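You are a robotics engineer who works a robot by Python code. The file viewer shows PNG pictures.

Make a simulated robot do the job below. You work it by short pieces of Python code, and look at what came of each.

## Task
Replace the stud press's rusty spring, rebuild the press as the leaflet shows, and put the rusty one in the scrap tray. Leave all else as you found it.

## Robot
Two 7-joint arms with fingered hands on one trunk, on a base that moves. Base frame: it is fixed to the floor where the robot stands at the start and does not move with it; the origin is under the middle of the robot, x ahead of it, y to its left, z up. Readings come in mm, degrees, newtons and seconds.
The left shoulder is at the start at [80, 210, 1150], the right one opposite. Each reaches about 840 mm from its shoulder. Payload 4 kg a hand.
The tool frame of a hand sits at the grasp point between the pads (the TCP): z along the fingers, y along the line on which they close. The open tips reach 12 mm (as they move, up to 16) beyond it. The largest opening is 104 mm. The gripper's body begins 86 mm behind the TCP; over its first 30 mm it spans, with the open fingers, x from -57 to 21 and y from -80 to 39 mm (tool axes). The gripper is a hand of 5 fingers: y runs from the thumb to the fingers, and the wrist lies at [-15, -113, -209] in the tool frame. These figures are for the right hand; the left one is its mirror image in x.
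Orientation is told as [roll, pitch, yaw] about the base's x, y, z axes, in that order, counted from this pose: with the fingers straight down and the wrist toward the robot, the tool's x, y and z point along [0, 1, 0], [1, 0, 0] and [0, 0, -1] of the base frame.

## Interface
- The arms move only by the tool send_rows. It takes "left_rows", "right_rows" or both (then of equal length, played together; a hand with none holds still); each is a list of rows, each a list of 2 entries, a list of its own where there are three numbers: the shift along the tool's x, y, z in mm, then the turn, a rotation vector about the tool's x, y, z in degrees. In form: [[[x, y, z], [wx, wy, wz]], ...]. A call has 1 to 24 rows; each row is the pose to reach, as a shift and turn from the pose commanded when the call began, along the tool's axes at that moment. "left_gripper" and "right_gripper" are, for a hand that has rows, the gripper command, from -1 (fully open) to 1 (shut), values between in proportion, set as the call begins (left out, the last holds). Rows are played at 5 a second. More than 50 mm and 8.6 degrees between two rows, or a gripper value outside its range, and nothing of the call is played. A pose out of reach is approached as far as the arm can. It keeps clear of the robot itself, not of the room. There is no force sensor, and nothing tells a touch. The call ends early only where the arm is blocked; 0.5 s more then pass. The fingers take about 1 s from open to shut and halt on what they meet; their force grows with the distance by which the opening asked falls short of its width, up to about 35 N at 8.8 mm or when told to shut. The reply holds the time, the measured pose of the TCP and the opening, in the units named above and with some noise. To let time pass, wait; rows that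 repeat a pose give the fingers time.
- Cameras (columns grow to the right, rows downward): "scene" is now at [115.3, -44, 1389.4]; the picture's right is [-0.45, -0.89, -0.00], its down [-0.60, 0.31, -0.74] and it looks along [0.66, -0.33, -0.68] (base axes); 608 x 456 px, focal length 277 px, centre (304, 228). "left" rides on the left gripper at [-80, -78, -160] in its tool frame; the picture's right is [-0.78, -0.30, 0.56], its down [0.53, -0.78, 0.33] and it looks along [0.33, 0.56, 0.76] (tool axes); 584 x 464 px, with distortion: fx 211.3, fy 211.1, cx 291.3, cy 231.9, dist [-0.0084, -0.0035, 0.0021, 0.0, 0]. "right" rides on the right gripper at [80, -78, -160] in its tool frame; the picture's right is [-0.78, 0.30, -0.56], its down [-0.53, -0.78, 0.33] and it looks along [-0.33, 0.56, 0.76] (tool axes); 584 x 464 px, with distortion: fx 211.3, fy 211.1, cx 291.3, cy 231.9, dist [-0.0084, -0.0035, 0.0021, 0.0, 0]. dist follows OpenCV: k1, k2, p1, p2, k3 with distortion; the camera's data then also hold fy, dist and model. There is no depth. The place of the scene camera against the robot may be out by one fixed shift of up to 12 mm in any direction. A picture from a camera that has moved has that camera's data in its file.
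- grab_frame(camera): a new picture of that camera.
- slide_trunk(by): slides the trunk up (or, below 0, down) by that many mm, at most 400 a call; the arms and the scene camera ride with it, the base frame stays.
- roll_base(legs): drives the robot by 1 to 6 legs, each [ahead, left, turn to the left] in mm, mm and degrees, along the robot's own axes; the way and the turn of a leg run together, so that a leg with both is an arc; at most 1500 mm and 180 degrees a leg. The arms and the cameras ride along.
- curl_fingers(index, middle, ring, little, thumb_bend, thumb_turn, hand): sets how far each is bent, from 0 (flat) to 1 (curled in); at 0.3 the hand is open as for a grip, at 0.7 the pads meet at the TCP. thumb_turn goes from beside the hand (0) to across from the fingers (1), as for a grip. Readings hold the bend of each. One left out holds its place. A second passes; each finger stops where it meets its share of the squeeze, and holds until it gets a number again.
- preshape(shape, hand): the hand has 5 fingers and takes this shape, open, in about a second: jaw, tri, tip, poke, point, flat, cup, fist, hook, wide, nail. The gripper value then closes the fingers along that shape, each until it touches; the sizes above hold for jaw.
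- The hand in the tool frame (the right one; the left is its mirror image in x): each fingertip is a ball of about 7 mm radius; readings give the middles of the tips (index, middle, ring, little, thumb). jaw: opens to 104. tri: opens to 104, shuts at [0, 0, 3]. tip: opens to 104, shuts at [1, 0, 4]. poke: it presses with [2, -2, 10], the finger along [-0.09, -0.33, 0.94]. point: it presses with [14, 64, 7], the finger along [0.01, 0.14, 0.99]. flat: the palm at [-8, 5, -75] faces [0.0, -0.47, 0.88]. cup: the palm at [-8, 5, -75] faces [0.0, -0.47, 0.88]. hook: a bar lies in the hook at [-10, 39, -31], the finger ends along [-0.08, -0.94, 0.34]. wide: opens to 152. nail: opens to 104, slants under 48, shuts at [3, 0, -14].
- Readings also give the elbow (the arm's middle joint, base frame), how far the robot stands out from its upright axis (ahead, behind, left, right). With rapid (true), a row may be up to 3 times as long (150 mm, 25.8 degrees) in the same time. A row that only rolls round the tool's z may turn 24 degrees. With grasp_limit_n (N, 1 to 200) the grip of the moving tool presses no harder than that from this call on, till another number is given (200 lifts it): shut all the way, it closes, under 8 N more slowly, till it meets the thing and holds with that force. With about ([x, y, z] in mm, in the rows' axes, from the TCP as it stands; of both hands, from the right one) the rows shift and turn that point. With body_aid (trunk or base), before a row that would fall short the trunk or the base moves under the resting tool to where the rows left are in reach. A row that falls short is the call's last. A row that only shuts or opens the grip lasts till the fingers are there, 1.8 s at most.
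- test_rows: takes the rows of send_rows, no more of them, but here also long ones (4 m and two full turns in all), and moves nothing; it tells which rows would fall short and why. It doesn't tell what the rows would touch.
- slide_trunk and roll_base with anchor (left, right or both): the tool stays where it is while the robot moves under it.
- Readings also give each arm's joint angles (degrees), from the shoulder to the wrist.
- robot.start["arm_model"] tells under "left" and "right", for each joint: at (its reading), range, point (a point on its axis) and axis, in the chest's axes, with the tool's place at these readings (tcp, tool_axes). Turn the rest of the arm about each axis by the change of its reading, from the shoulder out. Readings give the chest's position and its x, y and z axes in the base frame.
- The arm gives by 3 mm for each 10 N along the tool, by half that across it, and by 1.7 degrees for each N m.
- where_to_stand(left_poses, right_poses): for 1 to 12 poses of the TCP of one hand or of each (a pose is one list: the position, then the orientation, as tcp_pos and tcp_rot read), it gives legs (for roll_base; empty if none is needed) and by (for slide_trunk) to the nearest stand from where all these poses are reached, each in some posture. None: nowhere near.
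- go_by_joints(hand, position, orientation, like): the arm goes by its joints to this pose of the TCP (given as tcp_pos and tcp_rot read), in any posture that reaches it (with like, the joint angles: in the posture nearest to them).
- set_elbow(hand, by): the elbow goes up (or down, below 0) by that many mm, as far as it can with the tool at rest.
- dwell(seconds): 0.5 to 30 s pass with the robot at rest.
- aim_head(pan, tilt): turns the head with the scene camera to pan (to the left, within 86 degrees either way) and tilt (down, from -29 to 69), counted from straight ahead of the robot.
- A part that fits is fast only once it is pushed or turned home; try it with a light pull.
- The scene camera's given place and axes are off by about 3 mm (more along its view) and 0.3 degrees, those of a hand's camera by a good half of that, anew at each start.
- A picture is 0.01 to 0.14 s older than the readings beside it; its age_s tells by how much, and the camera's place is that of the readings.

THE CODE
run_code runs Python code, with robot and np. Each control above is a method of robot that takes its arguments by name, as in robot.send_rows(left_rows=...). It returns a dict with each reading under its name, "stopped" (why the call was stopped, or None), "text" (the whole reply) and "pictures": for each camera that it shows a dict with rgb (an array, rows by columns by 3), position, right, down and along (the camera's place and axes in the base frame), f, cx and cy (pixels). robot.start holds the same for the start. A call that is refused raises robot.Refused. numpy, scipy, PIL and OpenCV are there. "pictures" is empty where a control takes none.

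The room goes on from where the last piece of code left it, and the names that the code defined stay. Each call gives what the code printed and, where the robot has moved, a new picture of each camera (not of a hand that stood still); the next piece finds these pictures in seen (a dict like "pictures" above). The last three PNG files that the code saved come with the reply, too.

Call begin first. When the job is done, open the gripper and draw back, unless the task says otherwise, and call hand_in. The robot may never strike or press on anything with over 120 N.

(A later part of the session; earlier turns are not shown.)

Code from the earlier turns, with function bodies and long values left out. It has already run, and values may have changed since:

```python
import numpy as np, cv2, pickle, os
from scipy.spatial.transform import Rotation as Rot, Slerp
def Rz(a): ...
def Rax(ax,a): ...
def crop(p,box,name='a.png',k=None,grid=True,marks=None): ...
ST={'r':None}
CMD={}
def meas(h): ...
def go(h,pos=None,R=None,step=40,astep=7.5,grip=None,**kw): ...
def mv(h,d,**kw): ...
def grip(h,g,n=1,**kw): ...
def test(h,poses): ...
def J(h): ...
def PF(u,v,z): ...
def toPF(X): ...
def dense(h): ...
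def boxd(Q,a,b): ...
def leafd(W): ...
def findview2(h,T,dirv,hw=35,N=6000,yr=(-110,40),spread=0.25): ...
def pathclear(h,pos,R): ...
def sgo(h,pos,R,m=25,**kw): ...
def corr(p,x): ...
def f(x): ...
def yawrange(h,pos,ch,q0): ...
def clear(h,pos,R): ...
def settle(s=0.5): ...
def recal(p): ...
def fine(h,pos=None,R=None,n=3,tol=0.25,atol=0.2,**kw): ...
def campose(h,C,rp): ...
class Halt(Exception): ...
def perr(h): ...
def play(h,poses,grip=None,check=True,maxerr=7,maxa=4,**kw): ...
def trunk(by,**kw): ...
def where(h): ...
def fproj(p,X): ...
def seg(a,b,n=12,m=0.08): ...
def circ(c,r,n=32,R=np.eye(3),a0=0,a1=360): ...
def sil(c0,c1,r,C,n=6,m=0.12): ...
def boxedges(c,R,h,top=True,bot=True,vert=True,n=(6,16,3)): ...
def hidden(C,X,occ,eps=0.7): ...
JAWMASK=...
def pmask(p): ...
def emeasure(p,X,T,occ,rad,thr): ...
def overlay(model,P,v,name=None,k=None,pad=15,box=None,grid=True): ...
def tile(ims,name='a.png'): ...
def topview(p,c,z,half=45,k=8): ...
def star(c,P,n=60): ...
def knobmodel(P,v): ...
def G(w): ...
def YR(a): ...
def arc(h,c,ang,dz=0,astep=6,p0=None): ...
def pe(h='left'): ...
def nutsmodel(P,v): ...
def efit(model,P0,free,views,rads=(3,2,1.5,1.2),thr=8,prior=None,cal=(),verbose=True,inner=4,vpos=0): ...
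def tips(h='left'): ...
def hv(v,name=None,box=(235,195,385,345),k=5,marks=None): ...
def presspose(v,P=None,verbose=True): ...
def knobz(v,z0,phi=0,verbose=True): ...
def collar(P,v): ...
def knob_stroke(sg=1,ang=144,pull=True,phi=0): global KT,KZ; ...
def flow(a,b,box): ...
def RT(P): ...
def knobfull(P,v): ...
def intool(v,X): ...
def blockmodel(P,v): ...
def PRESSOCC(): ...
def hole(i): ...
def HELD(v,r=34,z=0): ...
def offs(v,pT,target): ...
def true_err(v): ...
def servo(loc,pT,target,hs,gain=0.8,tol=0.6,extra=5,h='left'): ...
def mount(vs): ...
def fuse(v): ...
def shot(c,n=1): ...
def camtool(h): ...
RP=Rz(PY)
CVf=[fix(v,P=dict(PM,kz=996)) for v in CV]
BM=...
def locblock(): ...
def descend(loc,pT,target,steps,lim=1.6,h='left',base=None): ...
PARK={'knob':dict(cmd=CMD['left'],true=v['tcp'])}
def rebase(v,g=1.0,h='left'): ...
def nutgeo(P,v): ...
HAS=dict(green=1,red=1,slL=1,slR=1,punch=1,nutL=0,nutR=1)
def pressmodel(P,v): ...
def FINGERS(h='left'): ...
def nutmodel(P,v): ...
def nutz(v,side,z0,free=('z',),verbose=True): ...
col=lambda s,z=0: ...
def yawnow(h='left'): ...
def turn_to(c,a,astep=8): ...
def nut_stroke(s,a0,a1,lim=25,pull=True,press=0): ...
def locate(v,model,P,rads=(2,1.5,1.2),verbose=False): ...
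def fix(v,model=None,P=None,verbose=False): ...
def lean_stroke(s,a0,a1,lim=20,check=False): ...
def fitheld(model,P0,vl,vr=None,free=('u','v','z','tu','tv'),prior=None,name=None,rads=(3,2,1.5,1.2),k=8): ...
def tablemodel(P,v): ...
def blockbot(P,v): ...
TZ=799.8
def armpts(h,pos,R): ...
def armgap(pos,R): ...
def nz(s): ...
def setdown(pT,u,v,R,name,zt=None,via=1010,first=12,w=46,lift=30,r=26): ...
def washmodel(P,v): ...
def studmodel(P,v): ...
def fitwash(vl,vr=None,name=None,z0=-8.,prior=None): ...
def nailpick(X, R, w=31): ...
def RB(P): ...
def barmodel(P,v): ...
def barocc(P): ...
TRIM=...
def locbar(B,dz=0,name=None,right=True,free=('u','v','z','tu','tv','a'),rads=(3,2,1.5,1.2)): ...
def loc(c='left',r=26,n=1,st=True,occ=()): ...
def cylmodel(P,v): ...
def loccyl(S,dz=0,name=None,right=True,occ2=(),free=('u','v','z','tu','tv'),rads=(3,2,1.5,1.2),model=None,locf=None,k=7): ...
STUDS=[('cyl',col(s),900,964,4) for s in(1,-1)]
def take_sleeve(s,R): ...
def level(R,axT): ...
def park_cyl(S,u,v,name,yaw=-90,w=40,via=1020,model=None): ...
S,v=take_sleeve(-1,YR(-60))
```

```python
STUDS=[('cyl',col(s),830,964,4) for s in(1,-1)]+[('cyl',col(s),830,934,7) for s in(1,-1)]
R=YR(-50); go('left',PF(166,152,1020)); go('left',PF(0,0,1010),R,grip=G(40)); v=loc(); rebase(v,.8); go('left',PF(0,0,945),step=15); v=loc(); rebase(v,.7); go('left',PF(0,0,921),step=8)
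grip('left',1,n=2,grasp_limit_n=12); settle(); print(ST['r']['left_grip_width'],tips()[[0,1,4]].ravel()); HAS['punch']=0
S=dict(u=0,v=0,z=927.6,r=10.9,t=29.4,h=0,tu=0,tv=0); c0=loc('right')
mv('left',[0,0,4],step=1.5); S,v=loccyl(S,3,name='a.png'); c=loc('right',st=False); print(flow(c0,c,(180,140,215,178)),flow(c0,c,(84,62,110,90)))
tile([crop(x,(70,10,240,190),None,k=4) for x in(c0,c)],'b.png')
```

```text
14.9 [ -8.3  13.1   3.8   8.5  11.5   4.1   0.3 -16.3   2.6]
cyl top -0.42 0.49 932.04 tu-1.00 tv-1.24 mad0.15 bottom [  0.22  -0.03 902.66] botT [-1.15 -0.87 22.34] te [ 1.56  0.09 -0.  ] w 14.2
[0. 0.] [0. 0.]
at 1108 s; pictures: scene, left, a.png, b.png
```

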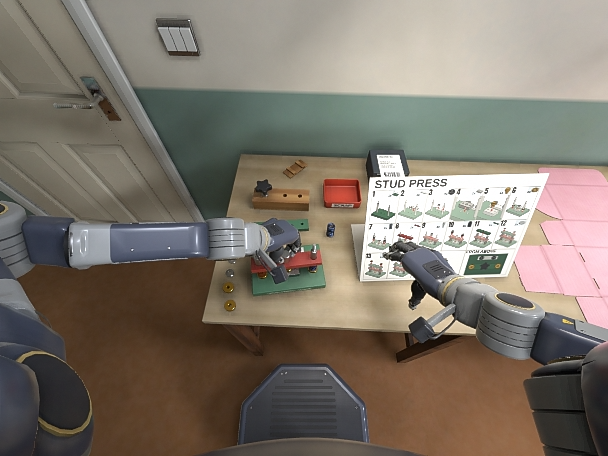

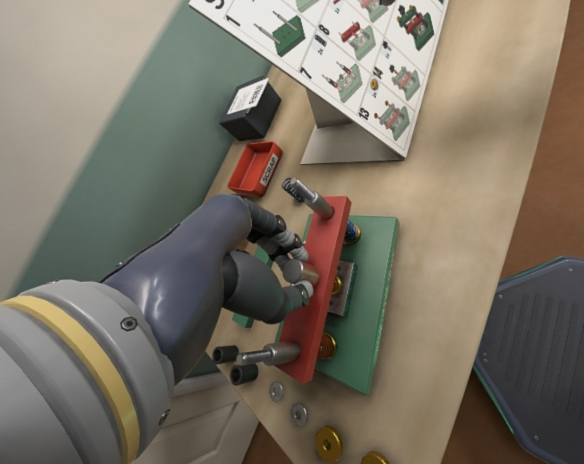

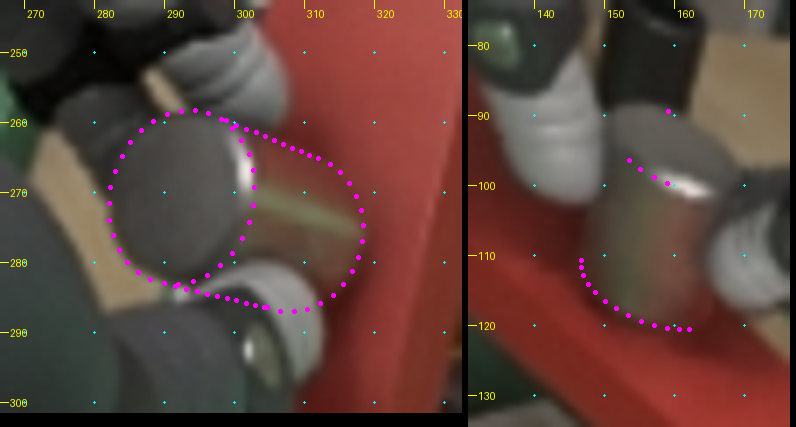

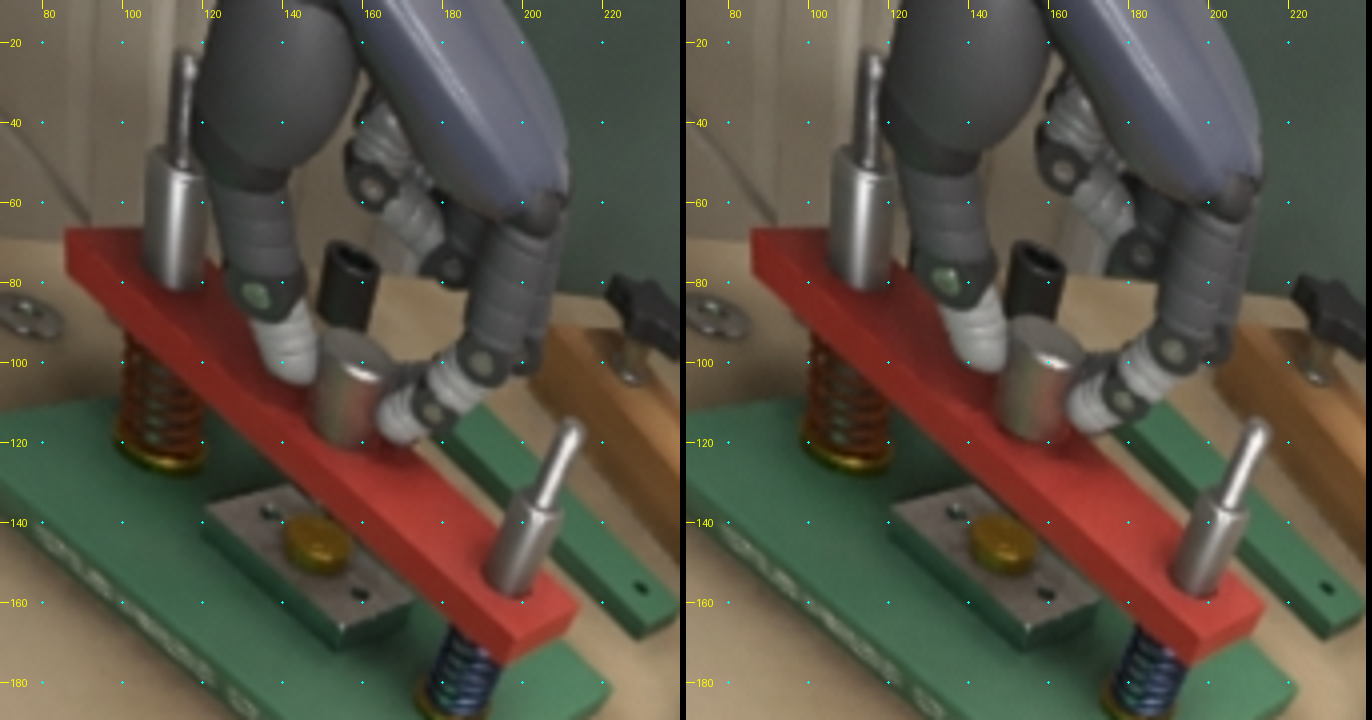

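```python
def FINGERS(h='left'):
    p,Q=meas(h); o=[]
    for t in tips(h)[[0,1,4]]:
        if t[2]<-30: continue
        d=Q@np.array([0,0.45*np.sign(t[1]),-1.]); d/=np.linalg.norm(d); x=np.cross(d,[1,0,0.]); x/=np.linalg.norm(x)
        o.append(('cyl',p+Q@t,-7,80,8.5,np.c_[x,np.cross(d,x),d]))
    o.append(('box',p+Q@[15,-10,-130],Q,(45,75,75))); return o
for dz in(10,12,12,10):
    mv('left',[0,0,dz],step=2); S,v=loccyl(S,dz)
    if true_err(v)[2]<-2.8: raise Halt('stuck')
c=loc('right',n=2); tile([hv(v,box=(260,230,360,320),k=7),crop(c,(125,40,205,135),None,k=8)])
```

```text
cyl top -0.91 0.72 941.80 tu0.22 tv-1.92 mad0.18 bottom [  0.07   0.84 912.41] botT [-0.24 -1.52 22.42] te [ 1.14 -0.1  -0.16] w 13.8
cyl top -1.01 1.59 954.19 tu-1.10 tv-2.02 mad0.21 bottom [  0.02   1.03 924.82] botT [-0.64 -1.03 22.36] te [1.08 0.72 0.18] w 13.8
cyl top -2.25 0.16 967.15 tu-1.68 tv-0.58 mad0.21 bottom [ -1.96  -0.71 937.76] botT [-2.15 -1.49 21.62] te [ 0.57 -0.41  0.39] w 13.7
cyl top -1.18 0.14 976.82 tu-1.47 tv-0.15 mad0.20 bottom [ -1.1   -0.62 947.43] botT [-2.   -1.61 21.48] te [ 1.39 -0.51 -0.08] w 13.4
at 1116 s; pictures: scene, left, a.png
```

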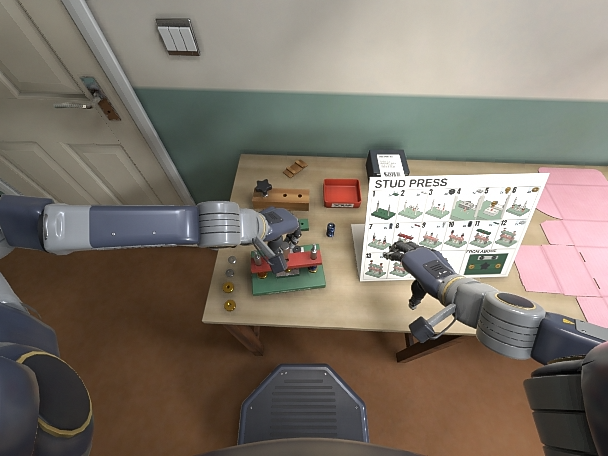

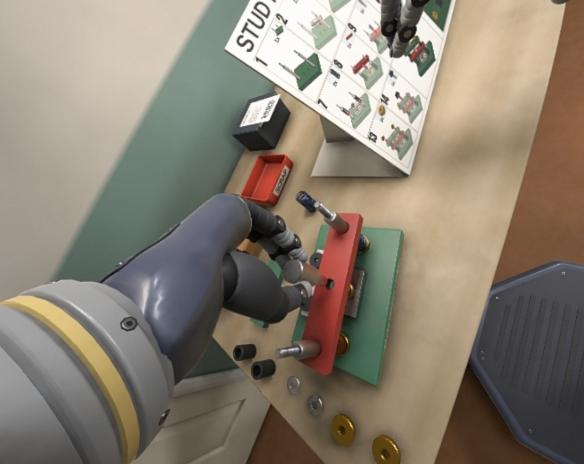

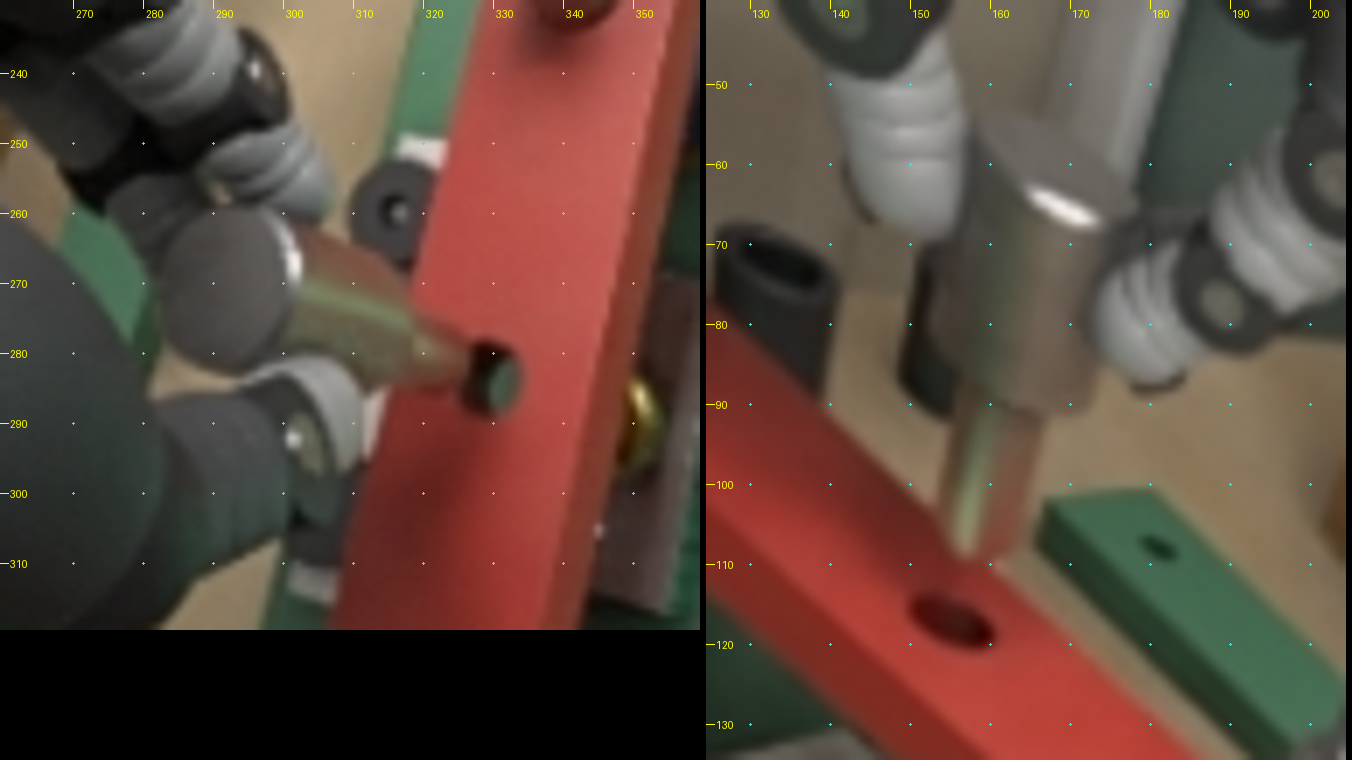

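```python
def punchmodel(P,v):
    E,occ=cylmodel(P,v); R=RT(P); c=PF(P['u'],P['v'],P['z']); ax=R[:,2]
    E+=[sil(c-ax*(P['t']+1),c-ax*(P['L']-5),P['sr'],v['position'],12),circ(c-ax*P['L'],P['tr'],12,R)]
    return E,occ+[('cyl',c,-P['L']+3,-P['t'],P['sr'],R)]
vs=[dict(v,mask=TRIM,occ=[]),dict(c,occ=FINGERS())]
PN=efit(punchmodel,dict(S,L=63,sr=6,tr=4.5),['u','v','z','tu','tv','L','sr','tr'],vs,rads=(2.5,2,1.5,1.2),prior=dict(tu=2,tv=2,L=3,tr=.7,sr=.3))
tile([overlay(punchmodel,PN,x,k=9) for x in vs],'a.png')
def tipof(Q,v): 
    R=RT(Q); return intool(v,PF(Q['u'],Q['v'],Q['z'])-R[:,2]*Q['L']), v['tcp'][1].T@R[:,2]
pT,aT=tipof(PN,v); print(pT,aT*57.3)
go('left',PF(0,0,1045),step=20); R=level(YR(-30),aT); go('left',hole(2)-R@pT+[0,0,140],R,step=30); go('left',hole(2)-R@pT+[0,0,20],R,step=25); where('left')
def locblock(occ=()):
    settle(); a=shot('left'); a['mask']=TRIM+[HELD(a,24,12)]; 
    m=lambda P,v:(blockmodel(P,v)[0],blockmodel(P,v)[1][:1]+[('cyl',hole(1),30,45,27),('cyl',hole(1),0,31,11)]+list(occ)); return fix(a,m,BM)
a=locblock(); print(true_err(a),offs(a,pT,hole(2)))
def refit(model,Q,a,pT,aT,L,free=('u','v','tu','tv'),vs2=(),prior=None,name=None):
    top=toPF(a['tcp'][0]+a['tcp'][1]@(pT+aT*L)); ax=(a['tcp'][1]@aT)@RP
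    Q=dict(Q,u=top[0],v=top[1],z=top[2],tu=-np.degrees(ax[1]),tv=np.degrees(ax[0])); vs=[dict(a,mask=TRIM,occ=[])]+list(vs2)
    Q=efit(model,Q,free,vs,rads=(2,1.5,1.2),prior=prior or dict(tu=1.5,tv=1.5,z=1))
    if name: tile([overlay(model,Q,x,k=9) for x in vs],name)
    R=RT(Q); return Q,intool(a,PF(Q['u'],Q['v'],Q['z'])-R[:,2]*L),a['tcp'][1].T@R[:,2]
Q,pT2,aT2=refit(punchmodel,PN,a,pT,aT,PN['L'],name='b.png'); print(pT2,aT2*57.3)
```

```text
n [64, 74] mad 0.14 u=-0.95(0.15) v=-0.04(0.08) z=976.34(0.14) tu=-0.35(0.20) tv=-0.70(0.29) L=61.81(0.61) sr=5.86(0.08) tr=3.90(0.49)
[-1.22 -1.34 54.38] [ -0.25  -0.44 -57.3 ]
left PF [257.07 -16.38 918.  ] rpy [  0.    0.3 -43.5] w 12.5 err [ 1.27 -0.62 -0.04] [ 0.15 -0.25 -0.41] J [  13.   73. -104.   46.   74.  -33.   20.] elb [ -26.  258. 1237.] chz 1321.2
[ 0.86 -0.78  0.07] [ 1.08 -0.57 20.06]
n [56] mad 0.10 u=254.54(0.12) v=-18.23(0.11) tu=2.34(0.26) tv=0.16(0.53)
[-0.47 -2.08 54.33] [ -1.9    0.99 -57.26]
at 1121 s; pictures: scene, left, a.png, b.png
```

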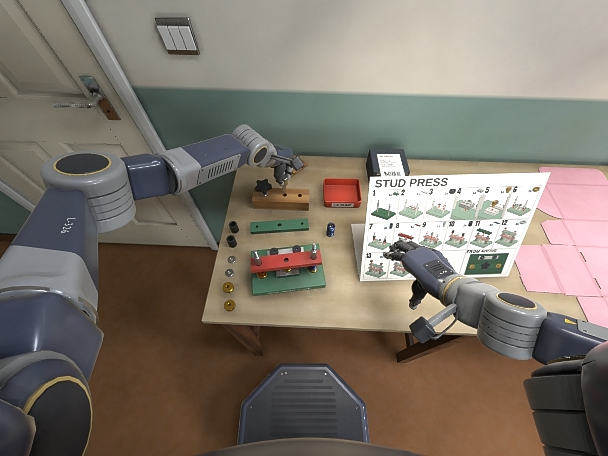

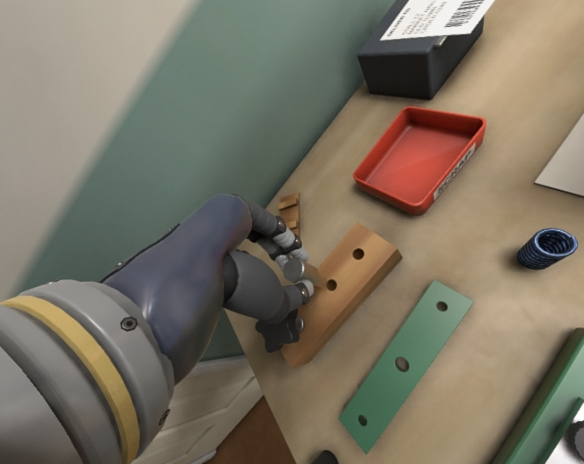

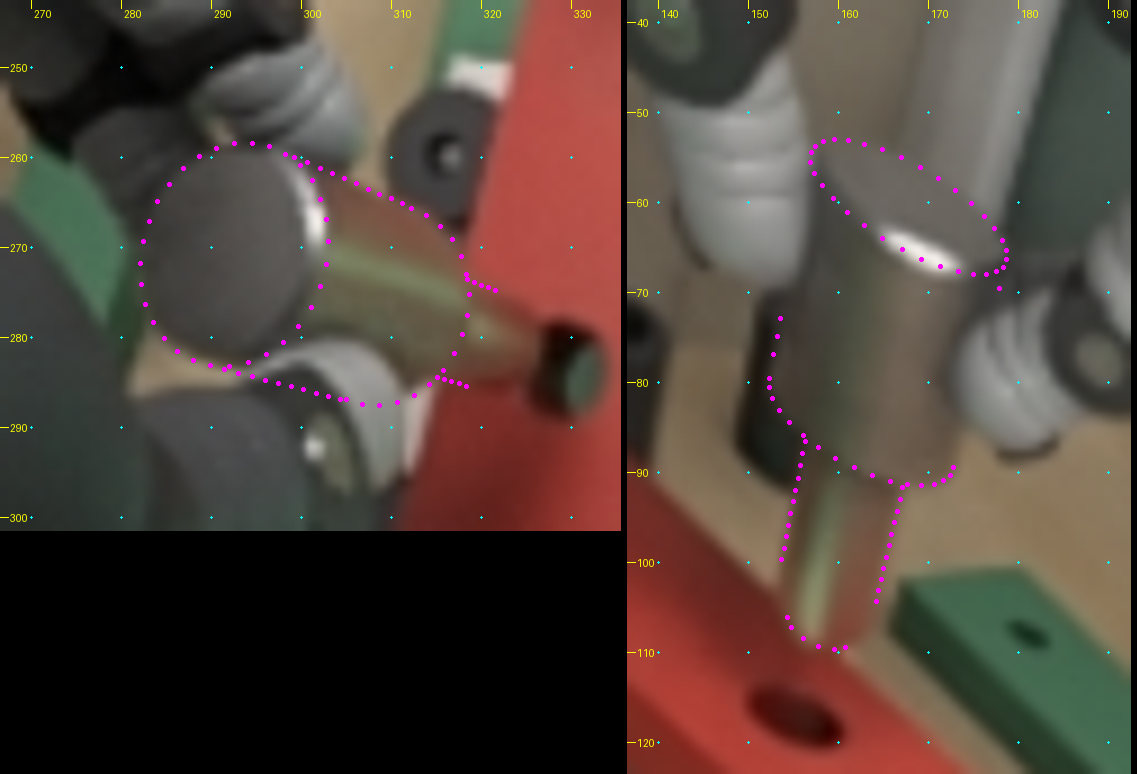

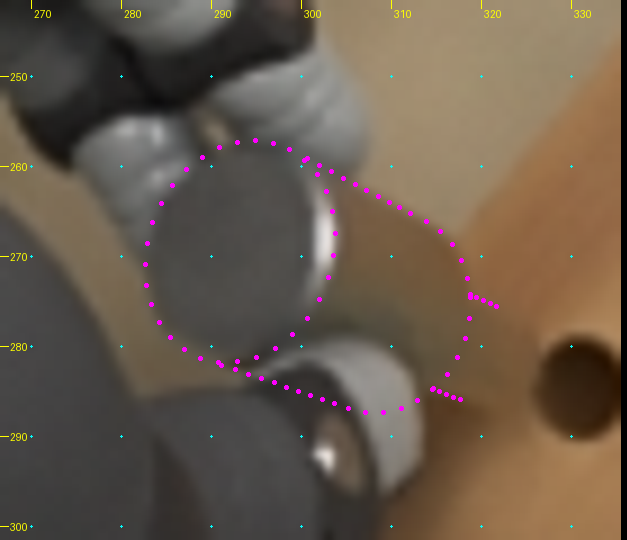

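```python
print(tips()[[0,1,4]].ravel()); pT,aT=pT2,aT2
R=level(YR(-30),aT); rebase(a,.7); go('left',hole(2)-R@pT+[0,0,8],R,step=6)
a=locblock(); Q,pT,aT=refit(punchmodel,PN,a,pT,aT,PN['L']); print(pT,aT*57.3)
v,e=servo(locblock,pT,hole(2),[2],tol=0.7,extra=2,gain=.7)
v,e,lag=descend(locblock,pT,hole(2),[4,4,5,6,6,5,2.5,1.5,1.5,1.2],lim=1.8)
hv(v,'a.png',box=(250,220,370,340),k=7)
```

```text
[ -8.7  12.3   4.2   8.9  11.1   3.7  -0.9 -16.6   3.5]
n [59] mad 0.11 u=254.58(0.12) v=-15.83(0.11) tu=0.21(0.25) tv=0.15(0.50)
[-0.61 -2.44 54.33] [ -1.71   1.34 -57.26]
  servo [-0.   -0.07  1.  ] true-cmd [ 0.8   0.09 -0.35]
  down [ 0.   -1.01 -2.25] lag 0.7 te [ 0.8  -0.87] w 12.4
  down [-0.63 -0.46 -6.72] lag 0.2 te [ 0.17 -0.32] w 12.8
  down [ -0.29  -0.4  -12.19] lag -0.3 te [ 0.52 -0.24] w 12.9
  down [ -0.82  -0.29 -17.32] lag 0.6 te [-0.02 -0.13] w 12.9
  down [ -0.69  -0.94 -23.94] lag -0.0 te [ 0.07 -0.83] w 12.9
  down [ -0.61  -0.36 -27.9 ] lag 1.0 te [ 0.14 -0.15] w 12.5
  down [ -0.48  -0.1  -30.96] lag 0.5 te [0.29 0.12] w 12.4
  down [ -0.3   -0.75 -32.53] lag 0.4 te [ 0.46 -0.53] w 13.0
  down [  0.16  -0.61 -32.84] lag 1.6 te [ 0.91 -0.39] w 13.1
  down [  0.03  -0.78 -32.96] lag 2.7 te [ 0.75 -0.52] w 13.1
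at 1139 s; pictures: scene, left, a.png
```

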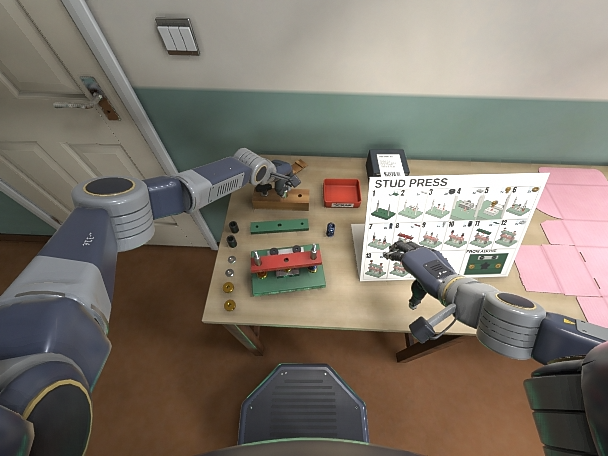

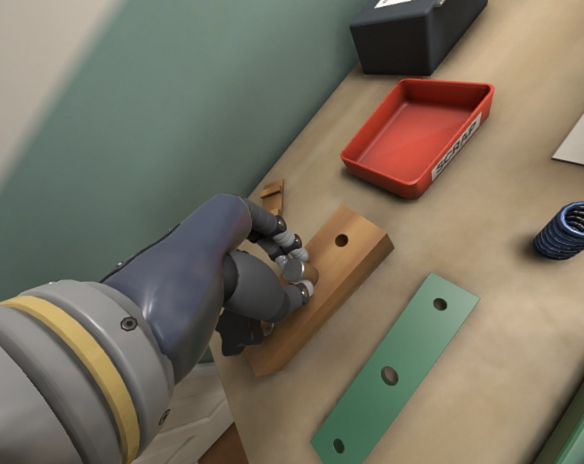

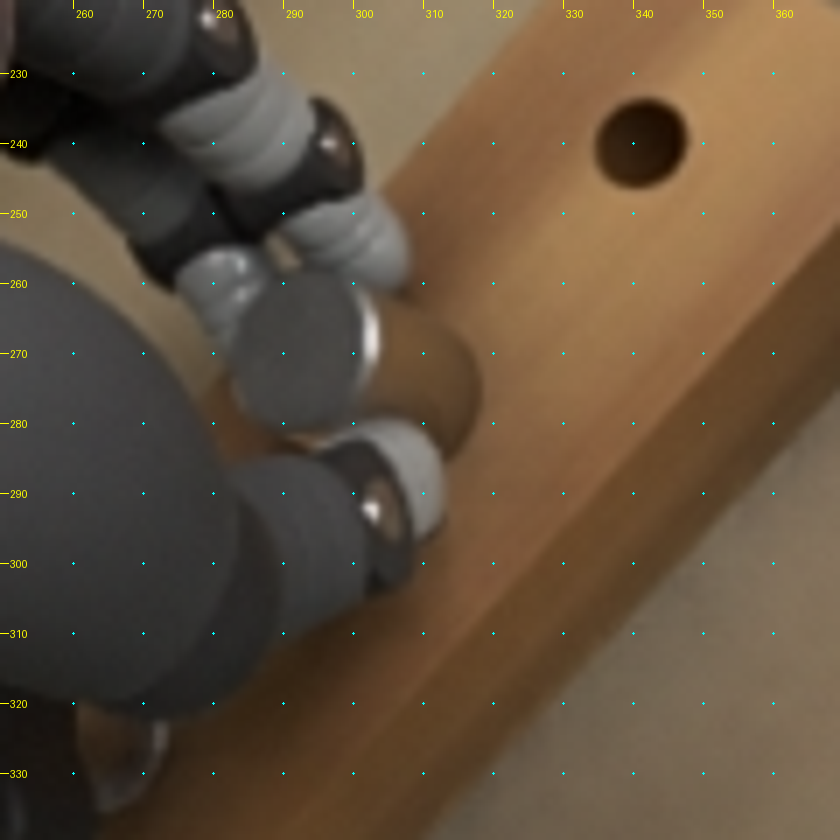

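```python
mv('left',[0,0,1.8]); v=locblock(); PARK['punch']=dict(cmd=CMD['left'],true=v['tcp'])
grip('left',G(38),n=2); mv('left',[0,0,45],step=12); a=locblock(); hv(a,'b.png',box=(250,220,380,360),k=6)
go('left',PF(240,-10,1010),YR(-20)); go('left',PF(0,0,1005),YR(0),grip=G(56)); v=loc(); rebase(v); go('left',PF(0,0,940),step=20); v=loc(); rebase(v,.7); c0=loc('right',st=False); go('left',PF(0.4,0,895.3),step=10); v=loc(); print(true_err(v)); where('left')
c=loc('right',st=False); tile([crop(x,(70,0,240,190),None,k=4) for x in(c0,c)])
```

```text
[-0.19 -0.39  0.82]
left PF [ -0.25  -0.33 895.5 ] rpy [  0.   -0.2 -13.2] w 54.7 err [-0.65 -0.33  0.2 ] [-0.   -0.2  -0.11] J [  19.   68. -124.  100.   22.  -76.  115.] elb [ -41.  277. 1228.] chz 1330.8
at 1150 s; pictures: scene, left, b.png, a.png
```

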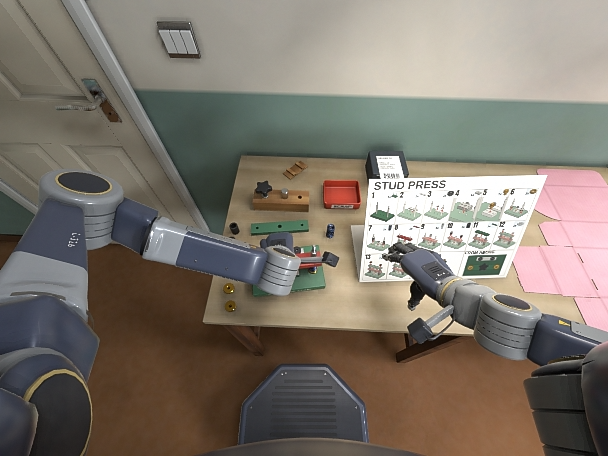

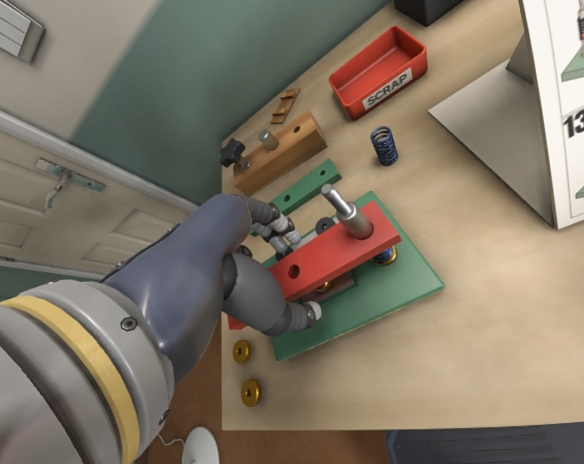

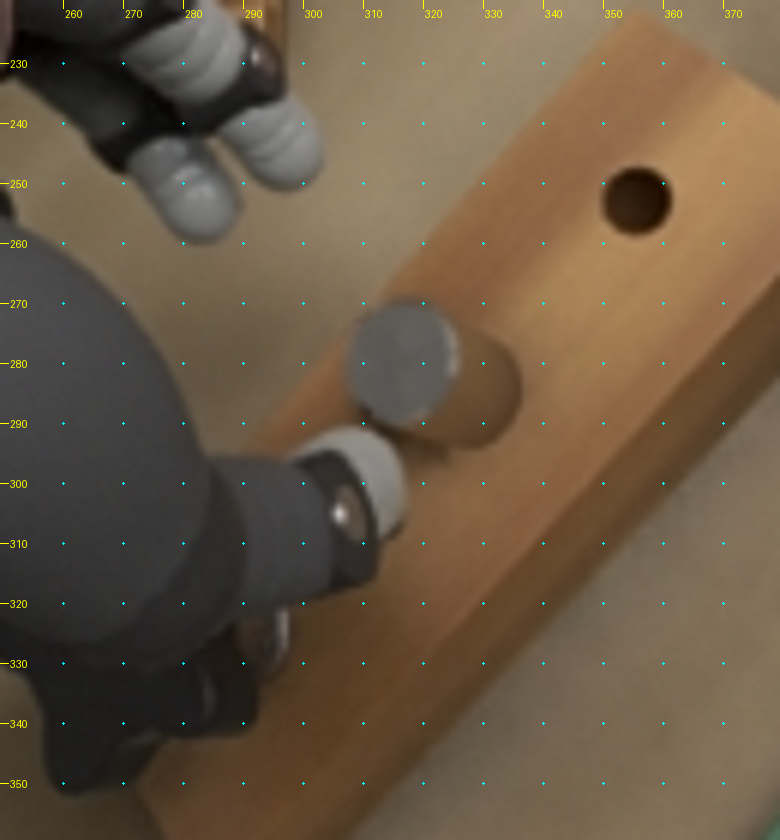

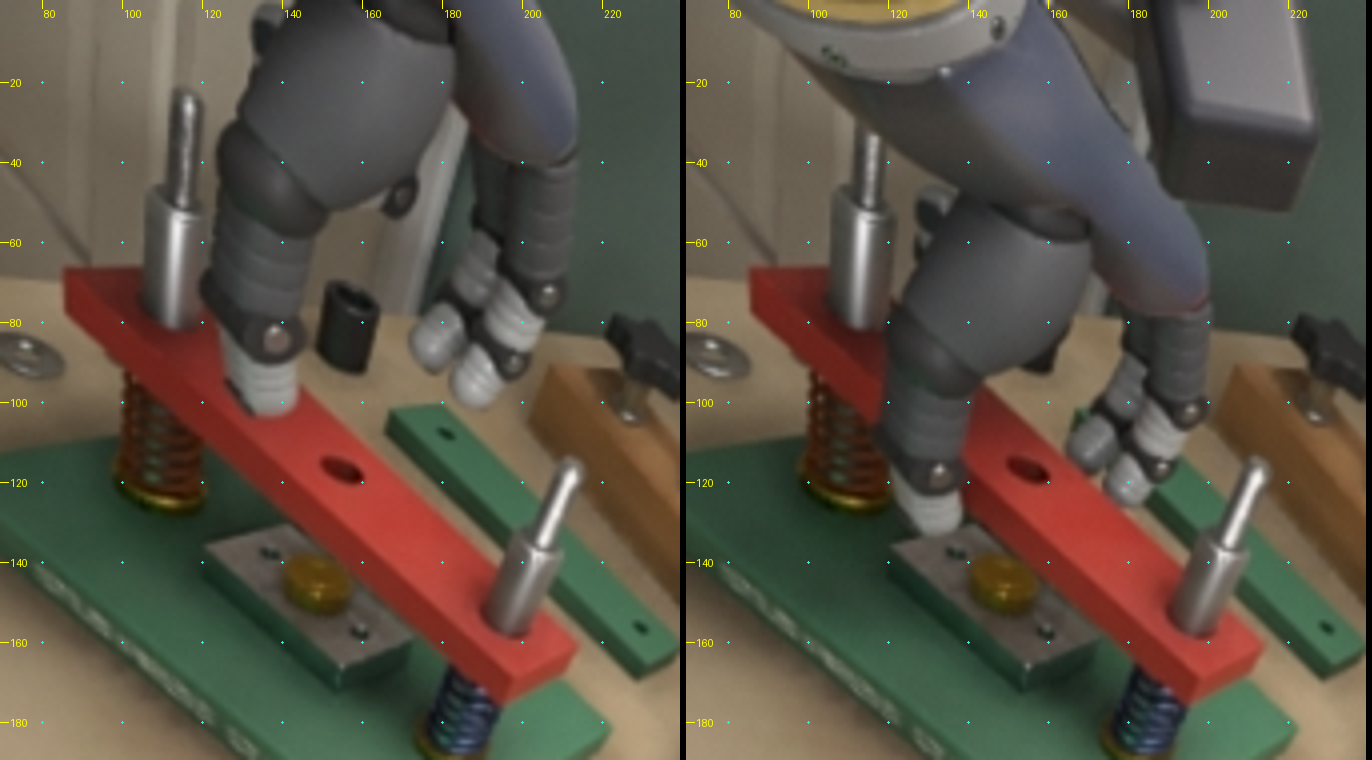

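```python
grip('left',1,n=2,grasp_limit_n=22); v=loc(); print(true_err(v),tips()[[0,1,4]].ravel()); HAS['red']=0
B=dict(u=0,v=0,z=890.3,tu=0,tv=0,a=0,hr=7.5,cr=6.3)
for dz in(4,6,10,12,12,12,12,12,10):
    mv('left',[0,0,dz],step=2); B,v=locbar(B,dz,name='a.png')
    if true_err(v)[2]<-3.2 or abs(B['tu'])>2.5: break
```

```text
[ 0.43 -0.45  0.6 ] [ -9.3  22.2   4.7   8.6  21.4   3.7   0.  -23.9   2.5]
bar u-0.30 v0.01 z892.74 tu0.21 tv-0.16 a-0.03 mad0.13 te [ 0.34 -0.54 -0.8 ] in tool [ 0.55 -1.06  5.75] w 27.0
bar u-0.40 v-0.33 z898.88 tu-0.02 tv-0.31 a-0.16 mad0.17 te [ 0.38 -0.87 -0.93] in tool [ 0.53 -1.2   5.48] w 26.9
bar u-0.14 v0.47 z909.21 tu0.32 tv-0.31 a-0.06 mad0.17 te [ 0.66 -0.28 -0.59] in tool [ 0.75 -1.21  5.5 ] w 26.7
bar u-0.20 v0.65 z920.54 tu0.35 tv-0.17 a0.11 mad0.18 te [ 0.59 -0.13 -1.18] in tool [ 0.8  -1.2   5.58] w 26.7
bar u-0.45 v0.50 z932.73 tu0.47 tv0.27 a-0.05 mad0.16 te [ 0.48 -0.22 -1.21] in tool [ 0.73 -1.34  5.35] w 26.7
bar u0.38 v0.34 z944.49 tu0.39 tv0.26 a-0.06 mad0.21 te [ 1.43 -0.39 -1.85] in tool [ 0.73 -1.47  4.96] w 26.7
bar u-0.61 v0.97 z957.59 tu0.30 tv-0.20 a-0.02 mad0.20 te [ 0.24  0.25 -0.26] in tool [ 0.73 -1.27  5.44] w 26.7
bar u-1.07 v-0.67 z970.05 tu0.09 tv0.03 a-0.13 mad0.22 te [ 0.24 -0.77 -0.69] in tool [ 0.1  -1.72  4.56] w 26.7
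bar u-0.95 v0.97 z979.57 tu-0.77 tv0.08 a-1.50 mad0.19 te [ 0.26  0.29 -0.19] in tool [ 0.69 -1.63  5.53] w 26.1
at 1169 s; pictures: scene, left, a.png
```

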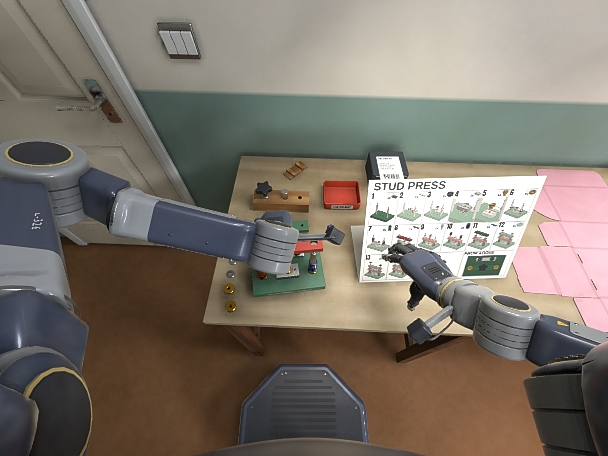

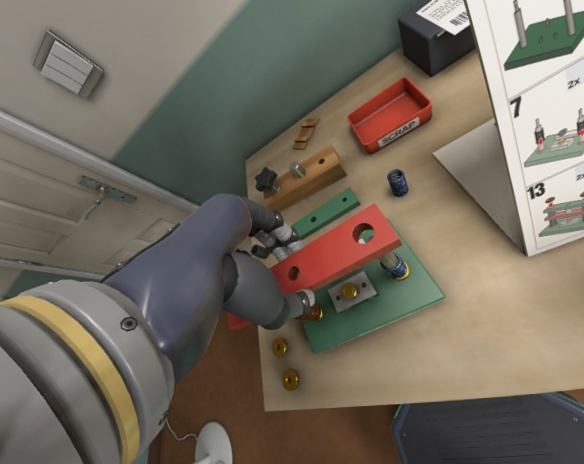

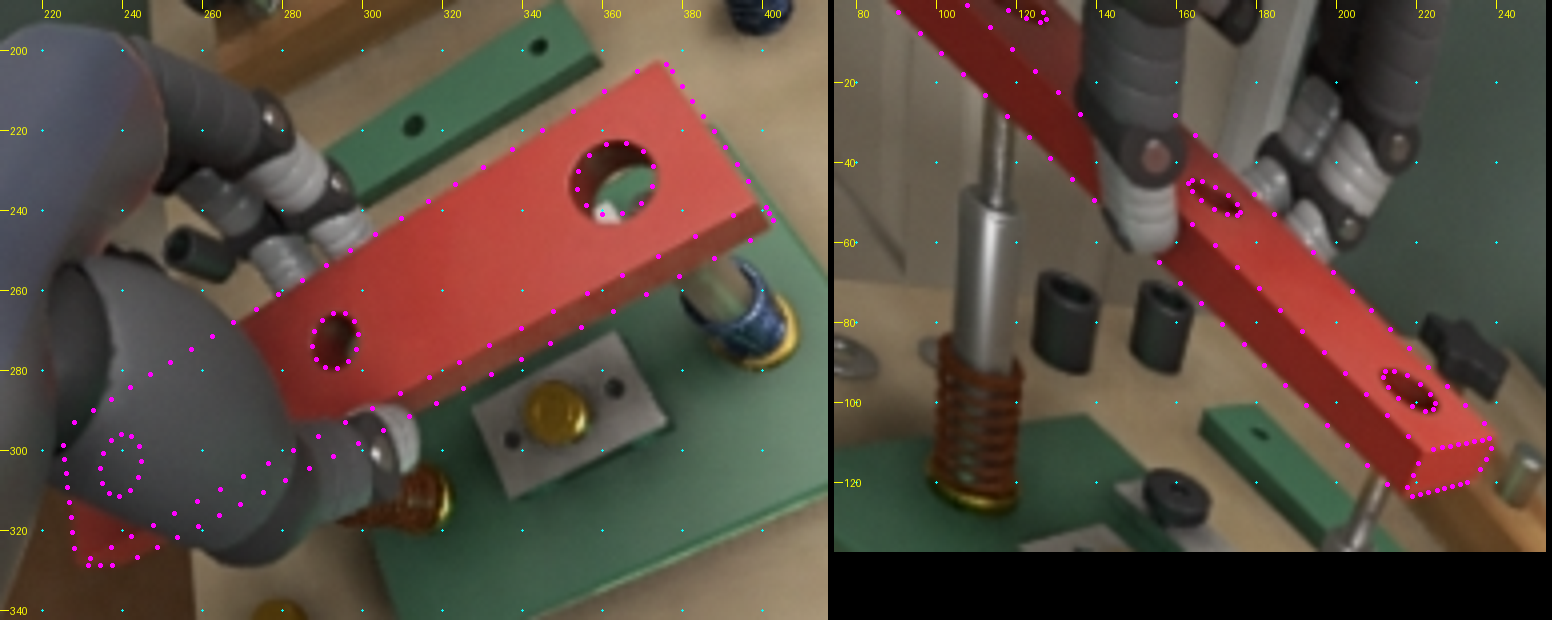

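```python
barT=intool(v,PF(B['u'],B['v'],B['z']-7.9)); print(barT)
mv('left',[0,0,18],step=10)
a=setdown(barT,160.2,10.3,YR(-0.5),'red',zt=TZ+15.9,via=1002,w=52,lift=40,first=10)
Q=efit(barmodel,dict(B,u=160,v=10,z=TZ+23.8,tu=0,tv=0,a=-2.5),['u','v','a','z'],[dict(a,mask=TRIM)]); PARK['red']['pos']=Q; overlay(barmodel,Q,a,'b.png',k=4,pad=30)
```

```text
[ 0.7  -1.66 13.43]
  down [ 0.43 -1.06  3.37] te [ 0.41 -1.06 -0.12]
  down [ 0.41 -0.83  1.81] te [ 0.39 -0.83 -0.19]
  down [ 0.44 -1.43  0.64] te [ 0.41 -1.44  0.14]
  down [ 0.24 -1.28  0.47] te [ 0.22 -1.29  0.97]
  down [ 0.4  -1.21  0.2 ] te [ 0.38 -1.22  1.7 ]
n [80] mad 0.13 u=160.02(0.17) v=8.89(0.10) a=-1.14(0.11) z=823.22(0.39)
at 1183 s; pictures: scene, left, b.png
```

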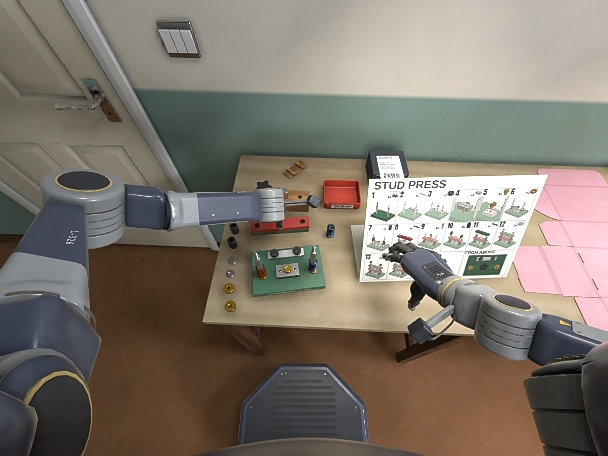

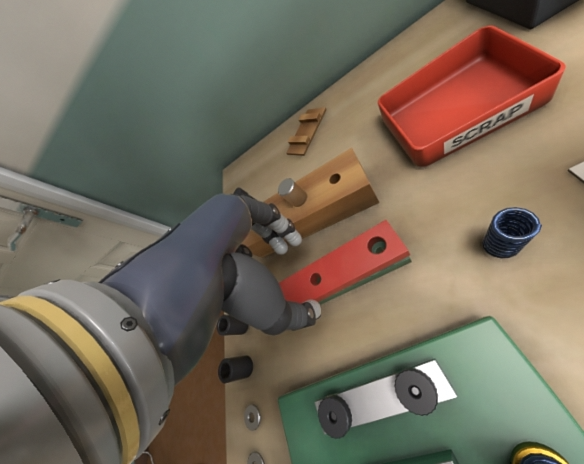

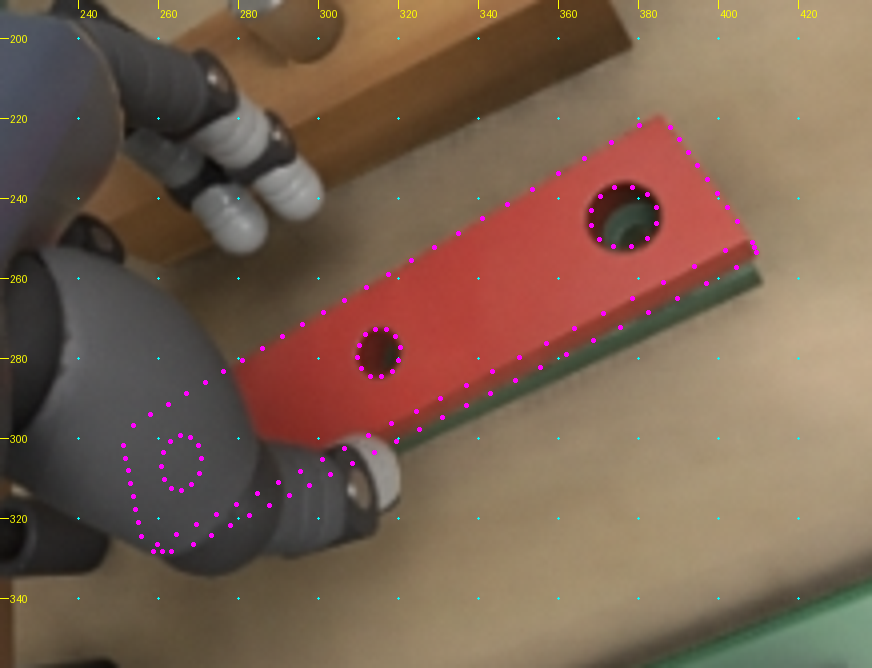

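```python
_pm=pressmodel
def pressmodel(P,v):
    E,occ=_pm(P,v); H=v.get('has',HAS)
    if not H['green']:
        R=Rz(P['yaw']); O=np.array([P['x'],P['y'],0])
        for s,k in((1,'L'),(-1,'R')):
            c=O+R@[0,70*s,0]; Z=lambda z:c+[0,0,z]
            E.append(sil(Z(937),Z(962),3.85,v['position'],6))
            if not H['sl'+k]: E.append(sil(Z(900),Z(931),6.9,v['position'],6))
        occ=[o for o in occ if not(o[0]=='cyl' and o[3]==964 and o[4]==7)]+[('cyl',O+R@[0,70*s,0],823,z,r) for s in(1,-1) for z,r in((933,6.8),(964,3.7))]
    return E,occ
go('left',PF(160,10,1015)); go('left',PF(60,-60,1015),YR(-30)); a1=loc(n=2); rebase(a1); 
go('left',PF(-10,90,1010),YR(-45)); a2=loc(n=2); c=loc('right',st=False,n=2)
def at(v,X,hw=40,k=6): uv=fproj(v,np.array(X)[None])[0]; return crop(v,np.r_[uv-hw,uv+hw],None,k=k)
tile([at(a1,PF(118,-145,825),30,8),at(a2,col(1,860),30,8),at(a2,col(-1,860),30,8)],'a.png')
tile([at(c,PF(118,-145,825),30,8),at(c,col(1,860),30,8),at(c,col(-1,860),30,8)],'b.png')
```

```text
at 1188 s; pictures: scene, left, a.png, b.png
```

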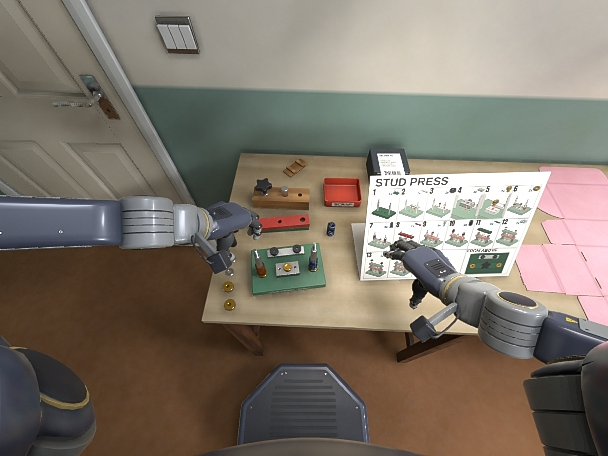

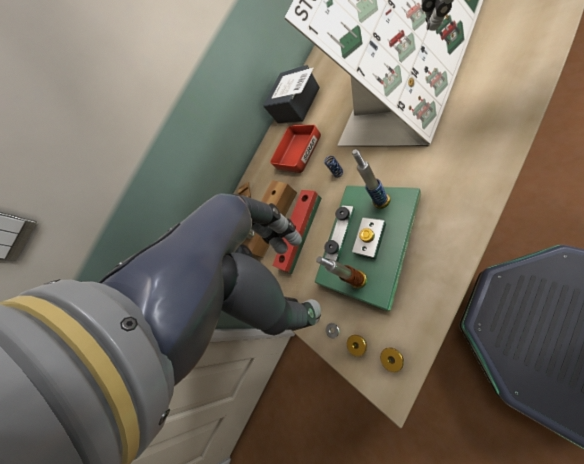

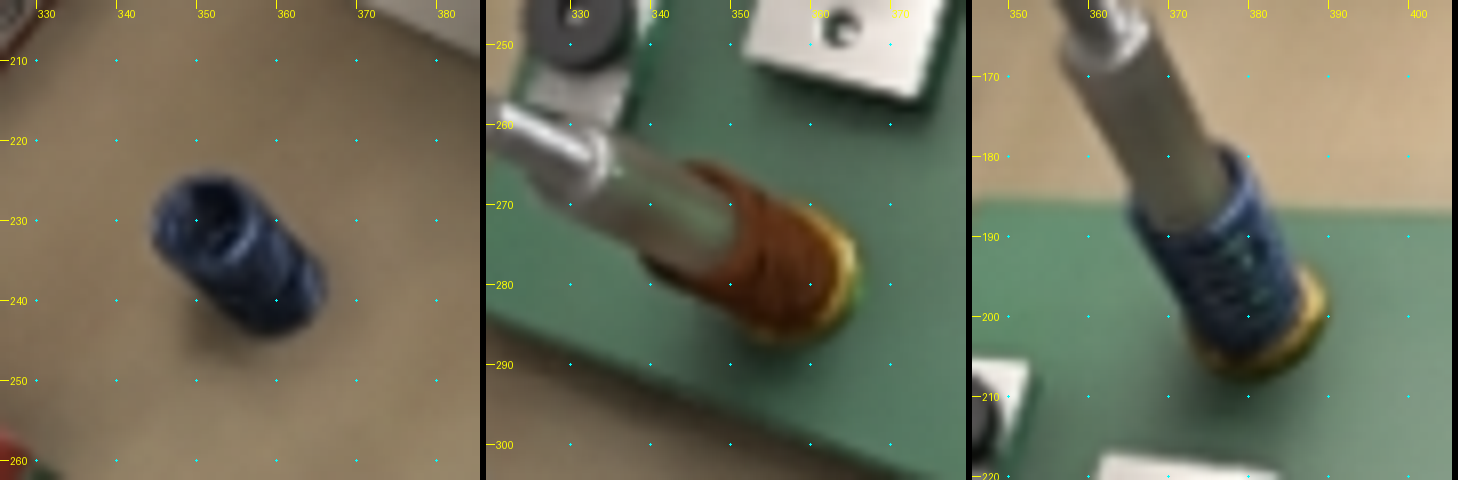

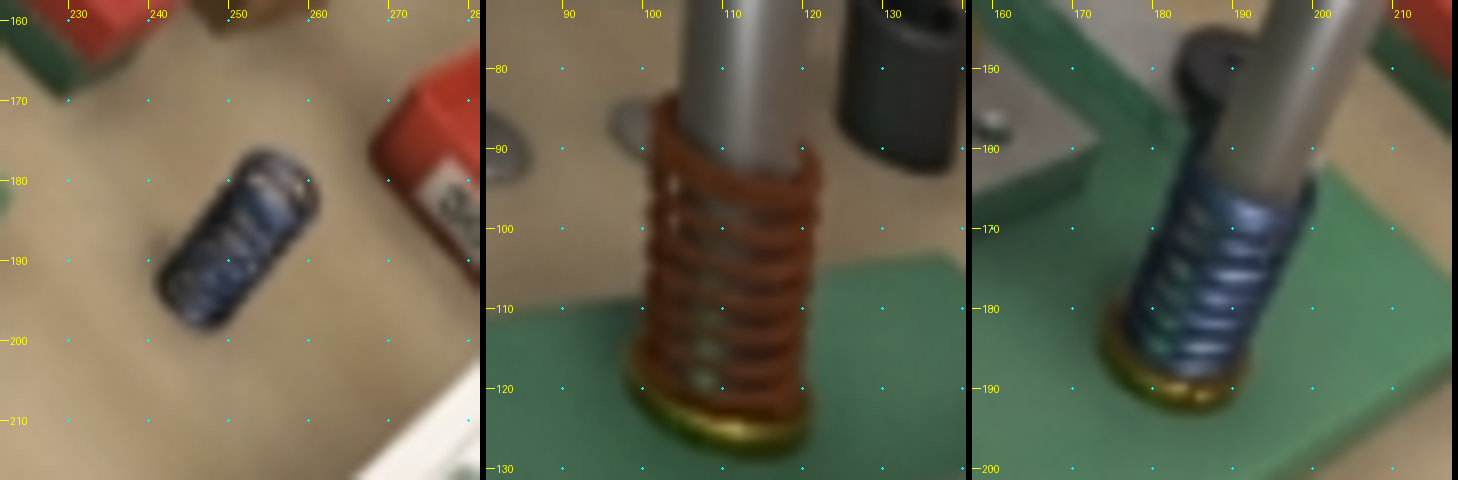

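```python
def springmodel(P,v):
    R=RT(P); c=PF(P['u'],P['v'],P['z']); ax=R[:,2]; C=v['position']; w=(C-c)@R; a=np.degrees(np.arctan2(w[1],w[0]))
    E=[circ(c-ax*1.2,P['r'],14,R,a+100,a+260),sil(c-(P['t']-2)*ax,c-2*ax,P['r'],C,14,.05)]
    if P.get('foot',1): E.append(circ(c-(P['t']-1.2)*ax,P['r'],14,R,a-80,a+80))
    return E,v.get('occ2',[])+v.get('occ',[])
vs=[dict(x,mask=[JAWMASK[x['cam']]],occ=[]) for x in(a1,c,CVf[1],CVf[6])]
NS=efit(springmodel,dict(u=118,v=-145,z=851,r=10.8,t=51,tu=0,tv=0),['u','v','z','r','t'],vs,rads=(3,2,1.5,1.2))
tile([overlay(springmodel,NS,x,k=8,pad=10) for x in vs],'a.png')
vs=[dict(x,mask=[JAWMASK[x['cam']]],occ=[],occ2=STUDS) for x in(a2,c)]
RS=efit(springmodel,dict(u=0,v=70,z=882,r=10.8,t=52,tu=0,tv=0,foot=0),['z','r'],vs,rads=(3,2,1.5,1.2))
RS2=efit(springmodel,dict(u=0,v=-70,z=882,r=10.8,t=52,tu=0,tv=0,foot=0),['z','r'],vs,rads=(3,2,1.5,1.2))
def LEAN(yaw,th): return YR(yaw)@Rax([0,1,0],th)
for th in(25,-25): print(th,'up in tool',LEAN(-30,th).T@[0,0,1])
for yaw in(-30,-50):
    R=LEAN(yaw,-25); print(yaw,test('left',[(col(1,990),R),(col(1,875),R)]).split('\n')[0])
```

```text
n [56, 56, 56, 50] mad 0.18 u=117.57(0.11) v=-141.84(0.08) z=849.75(0.23) r=11.49(0.05) t=50.18(0.33)
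n [34, 34] mad 0.13 z=882.13(0.32) r=11.41(0.07)
n [36, 36] mad 0.14 z=882.40(0.42) r=11.33(0.08)
25 up in tool [ 0.42  0.   -0.91]
-25 up in tool [-0.42  0.   -0.91]
-30 every row is in reach
-50 every row is in reach
at 1188 s; pictures: scene, a.png
```

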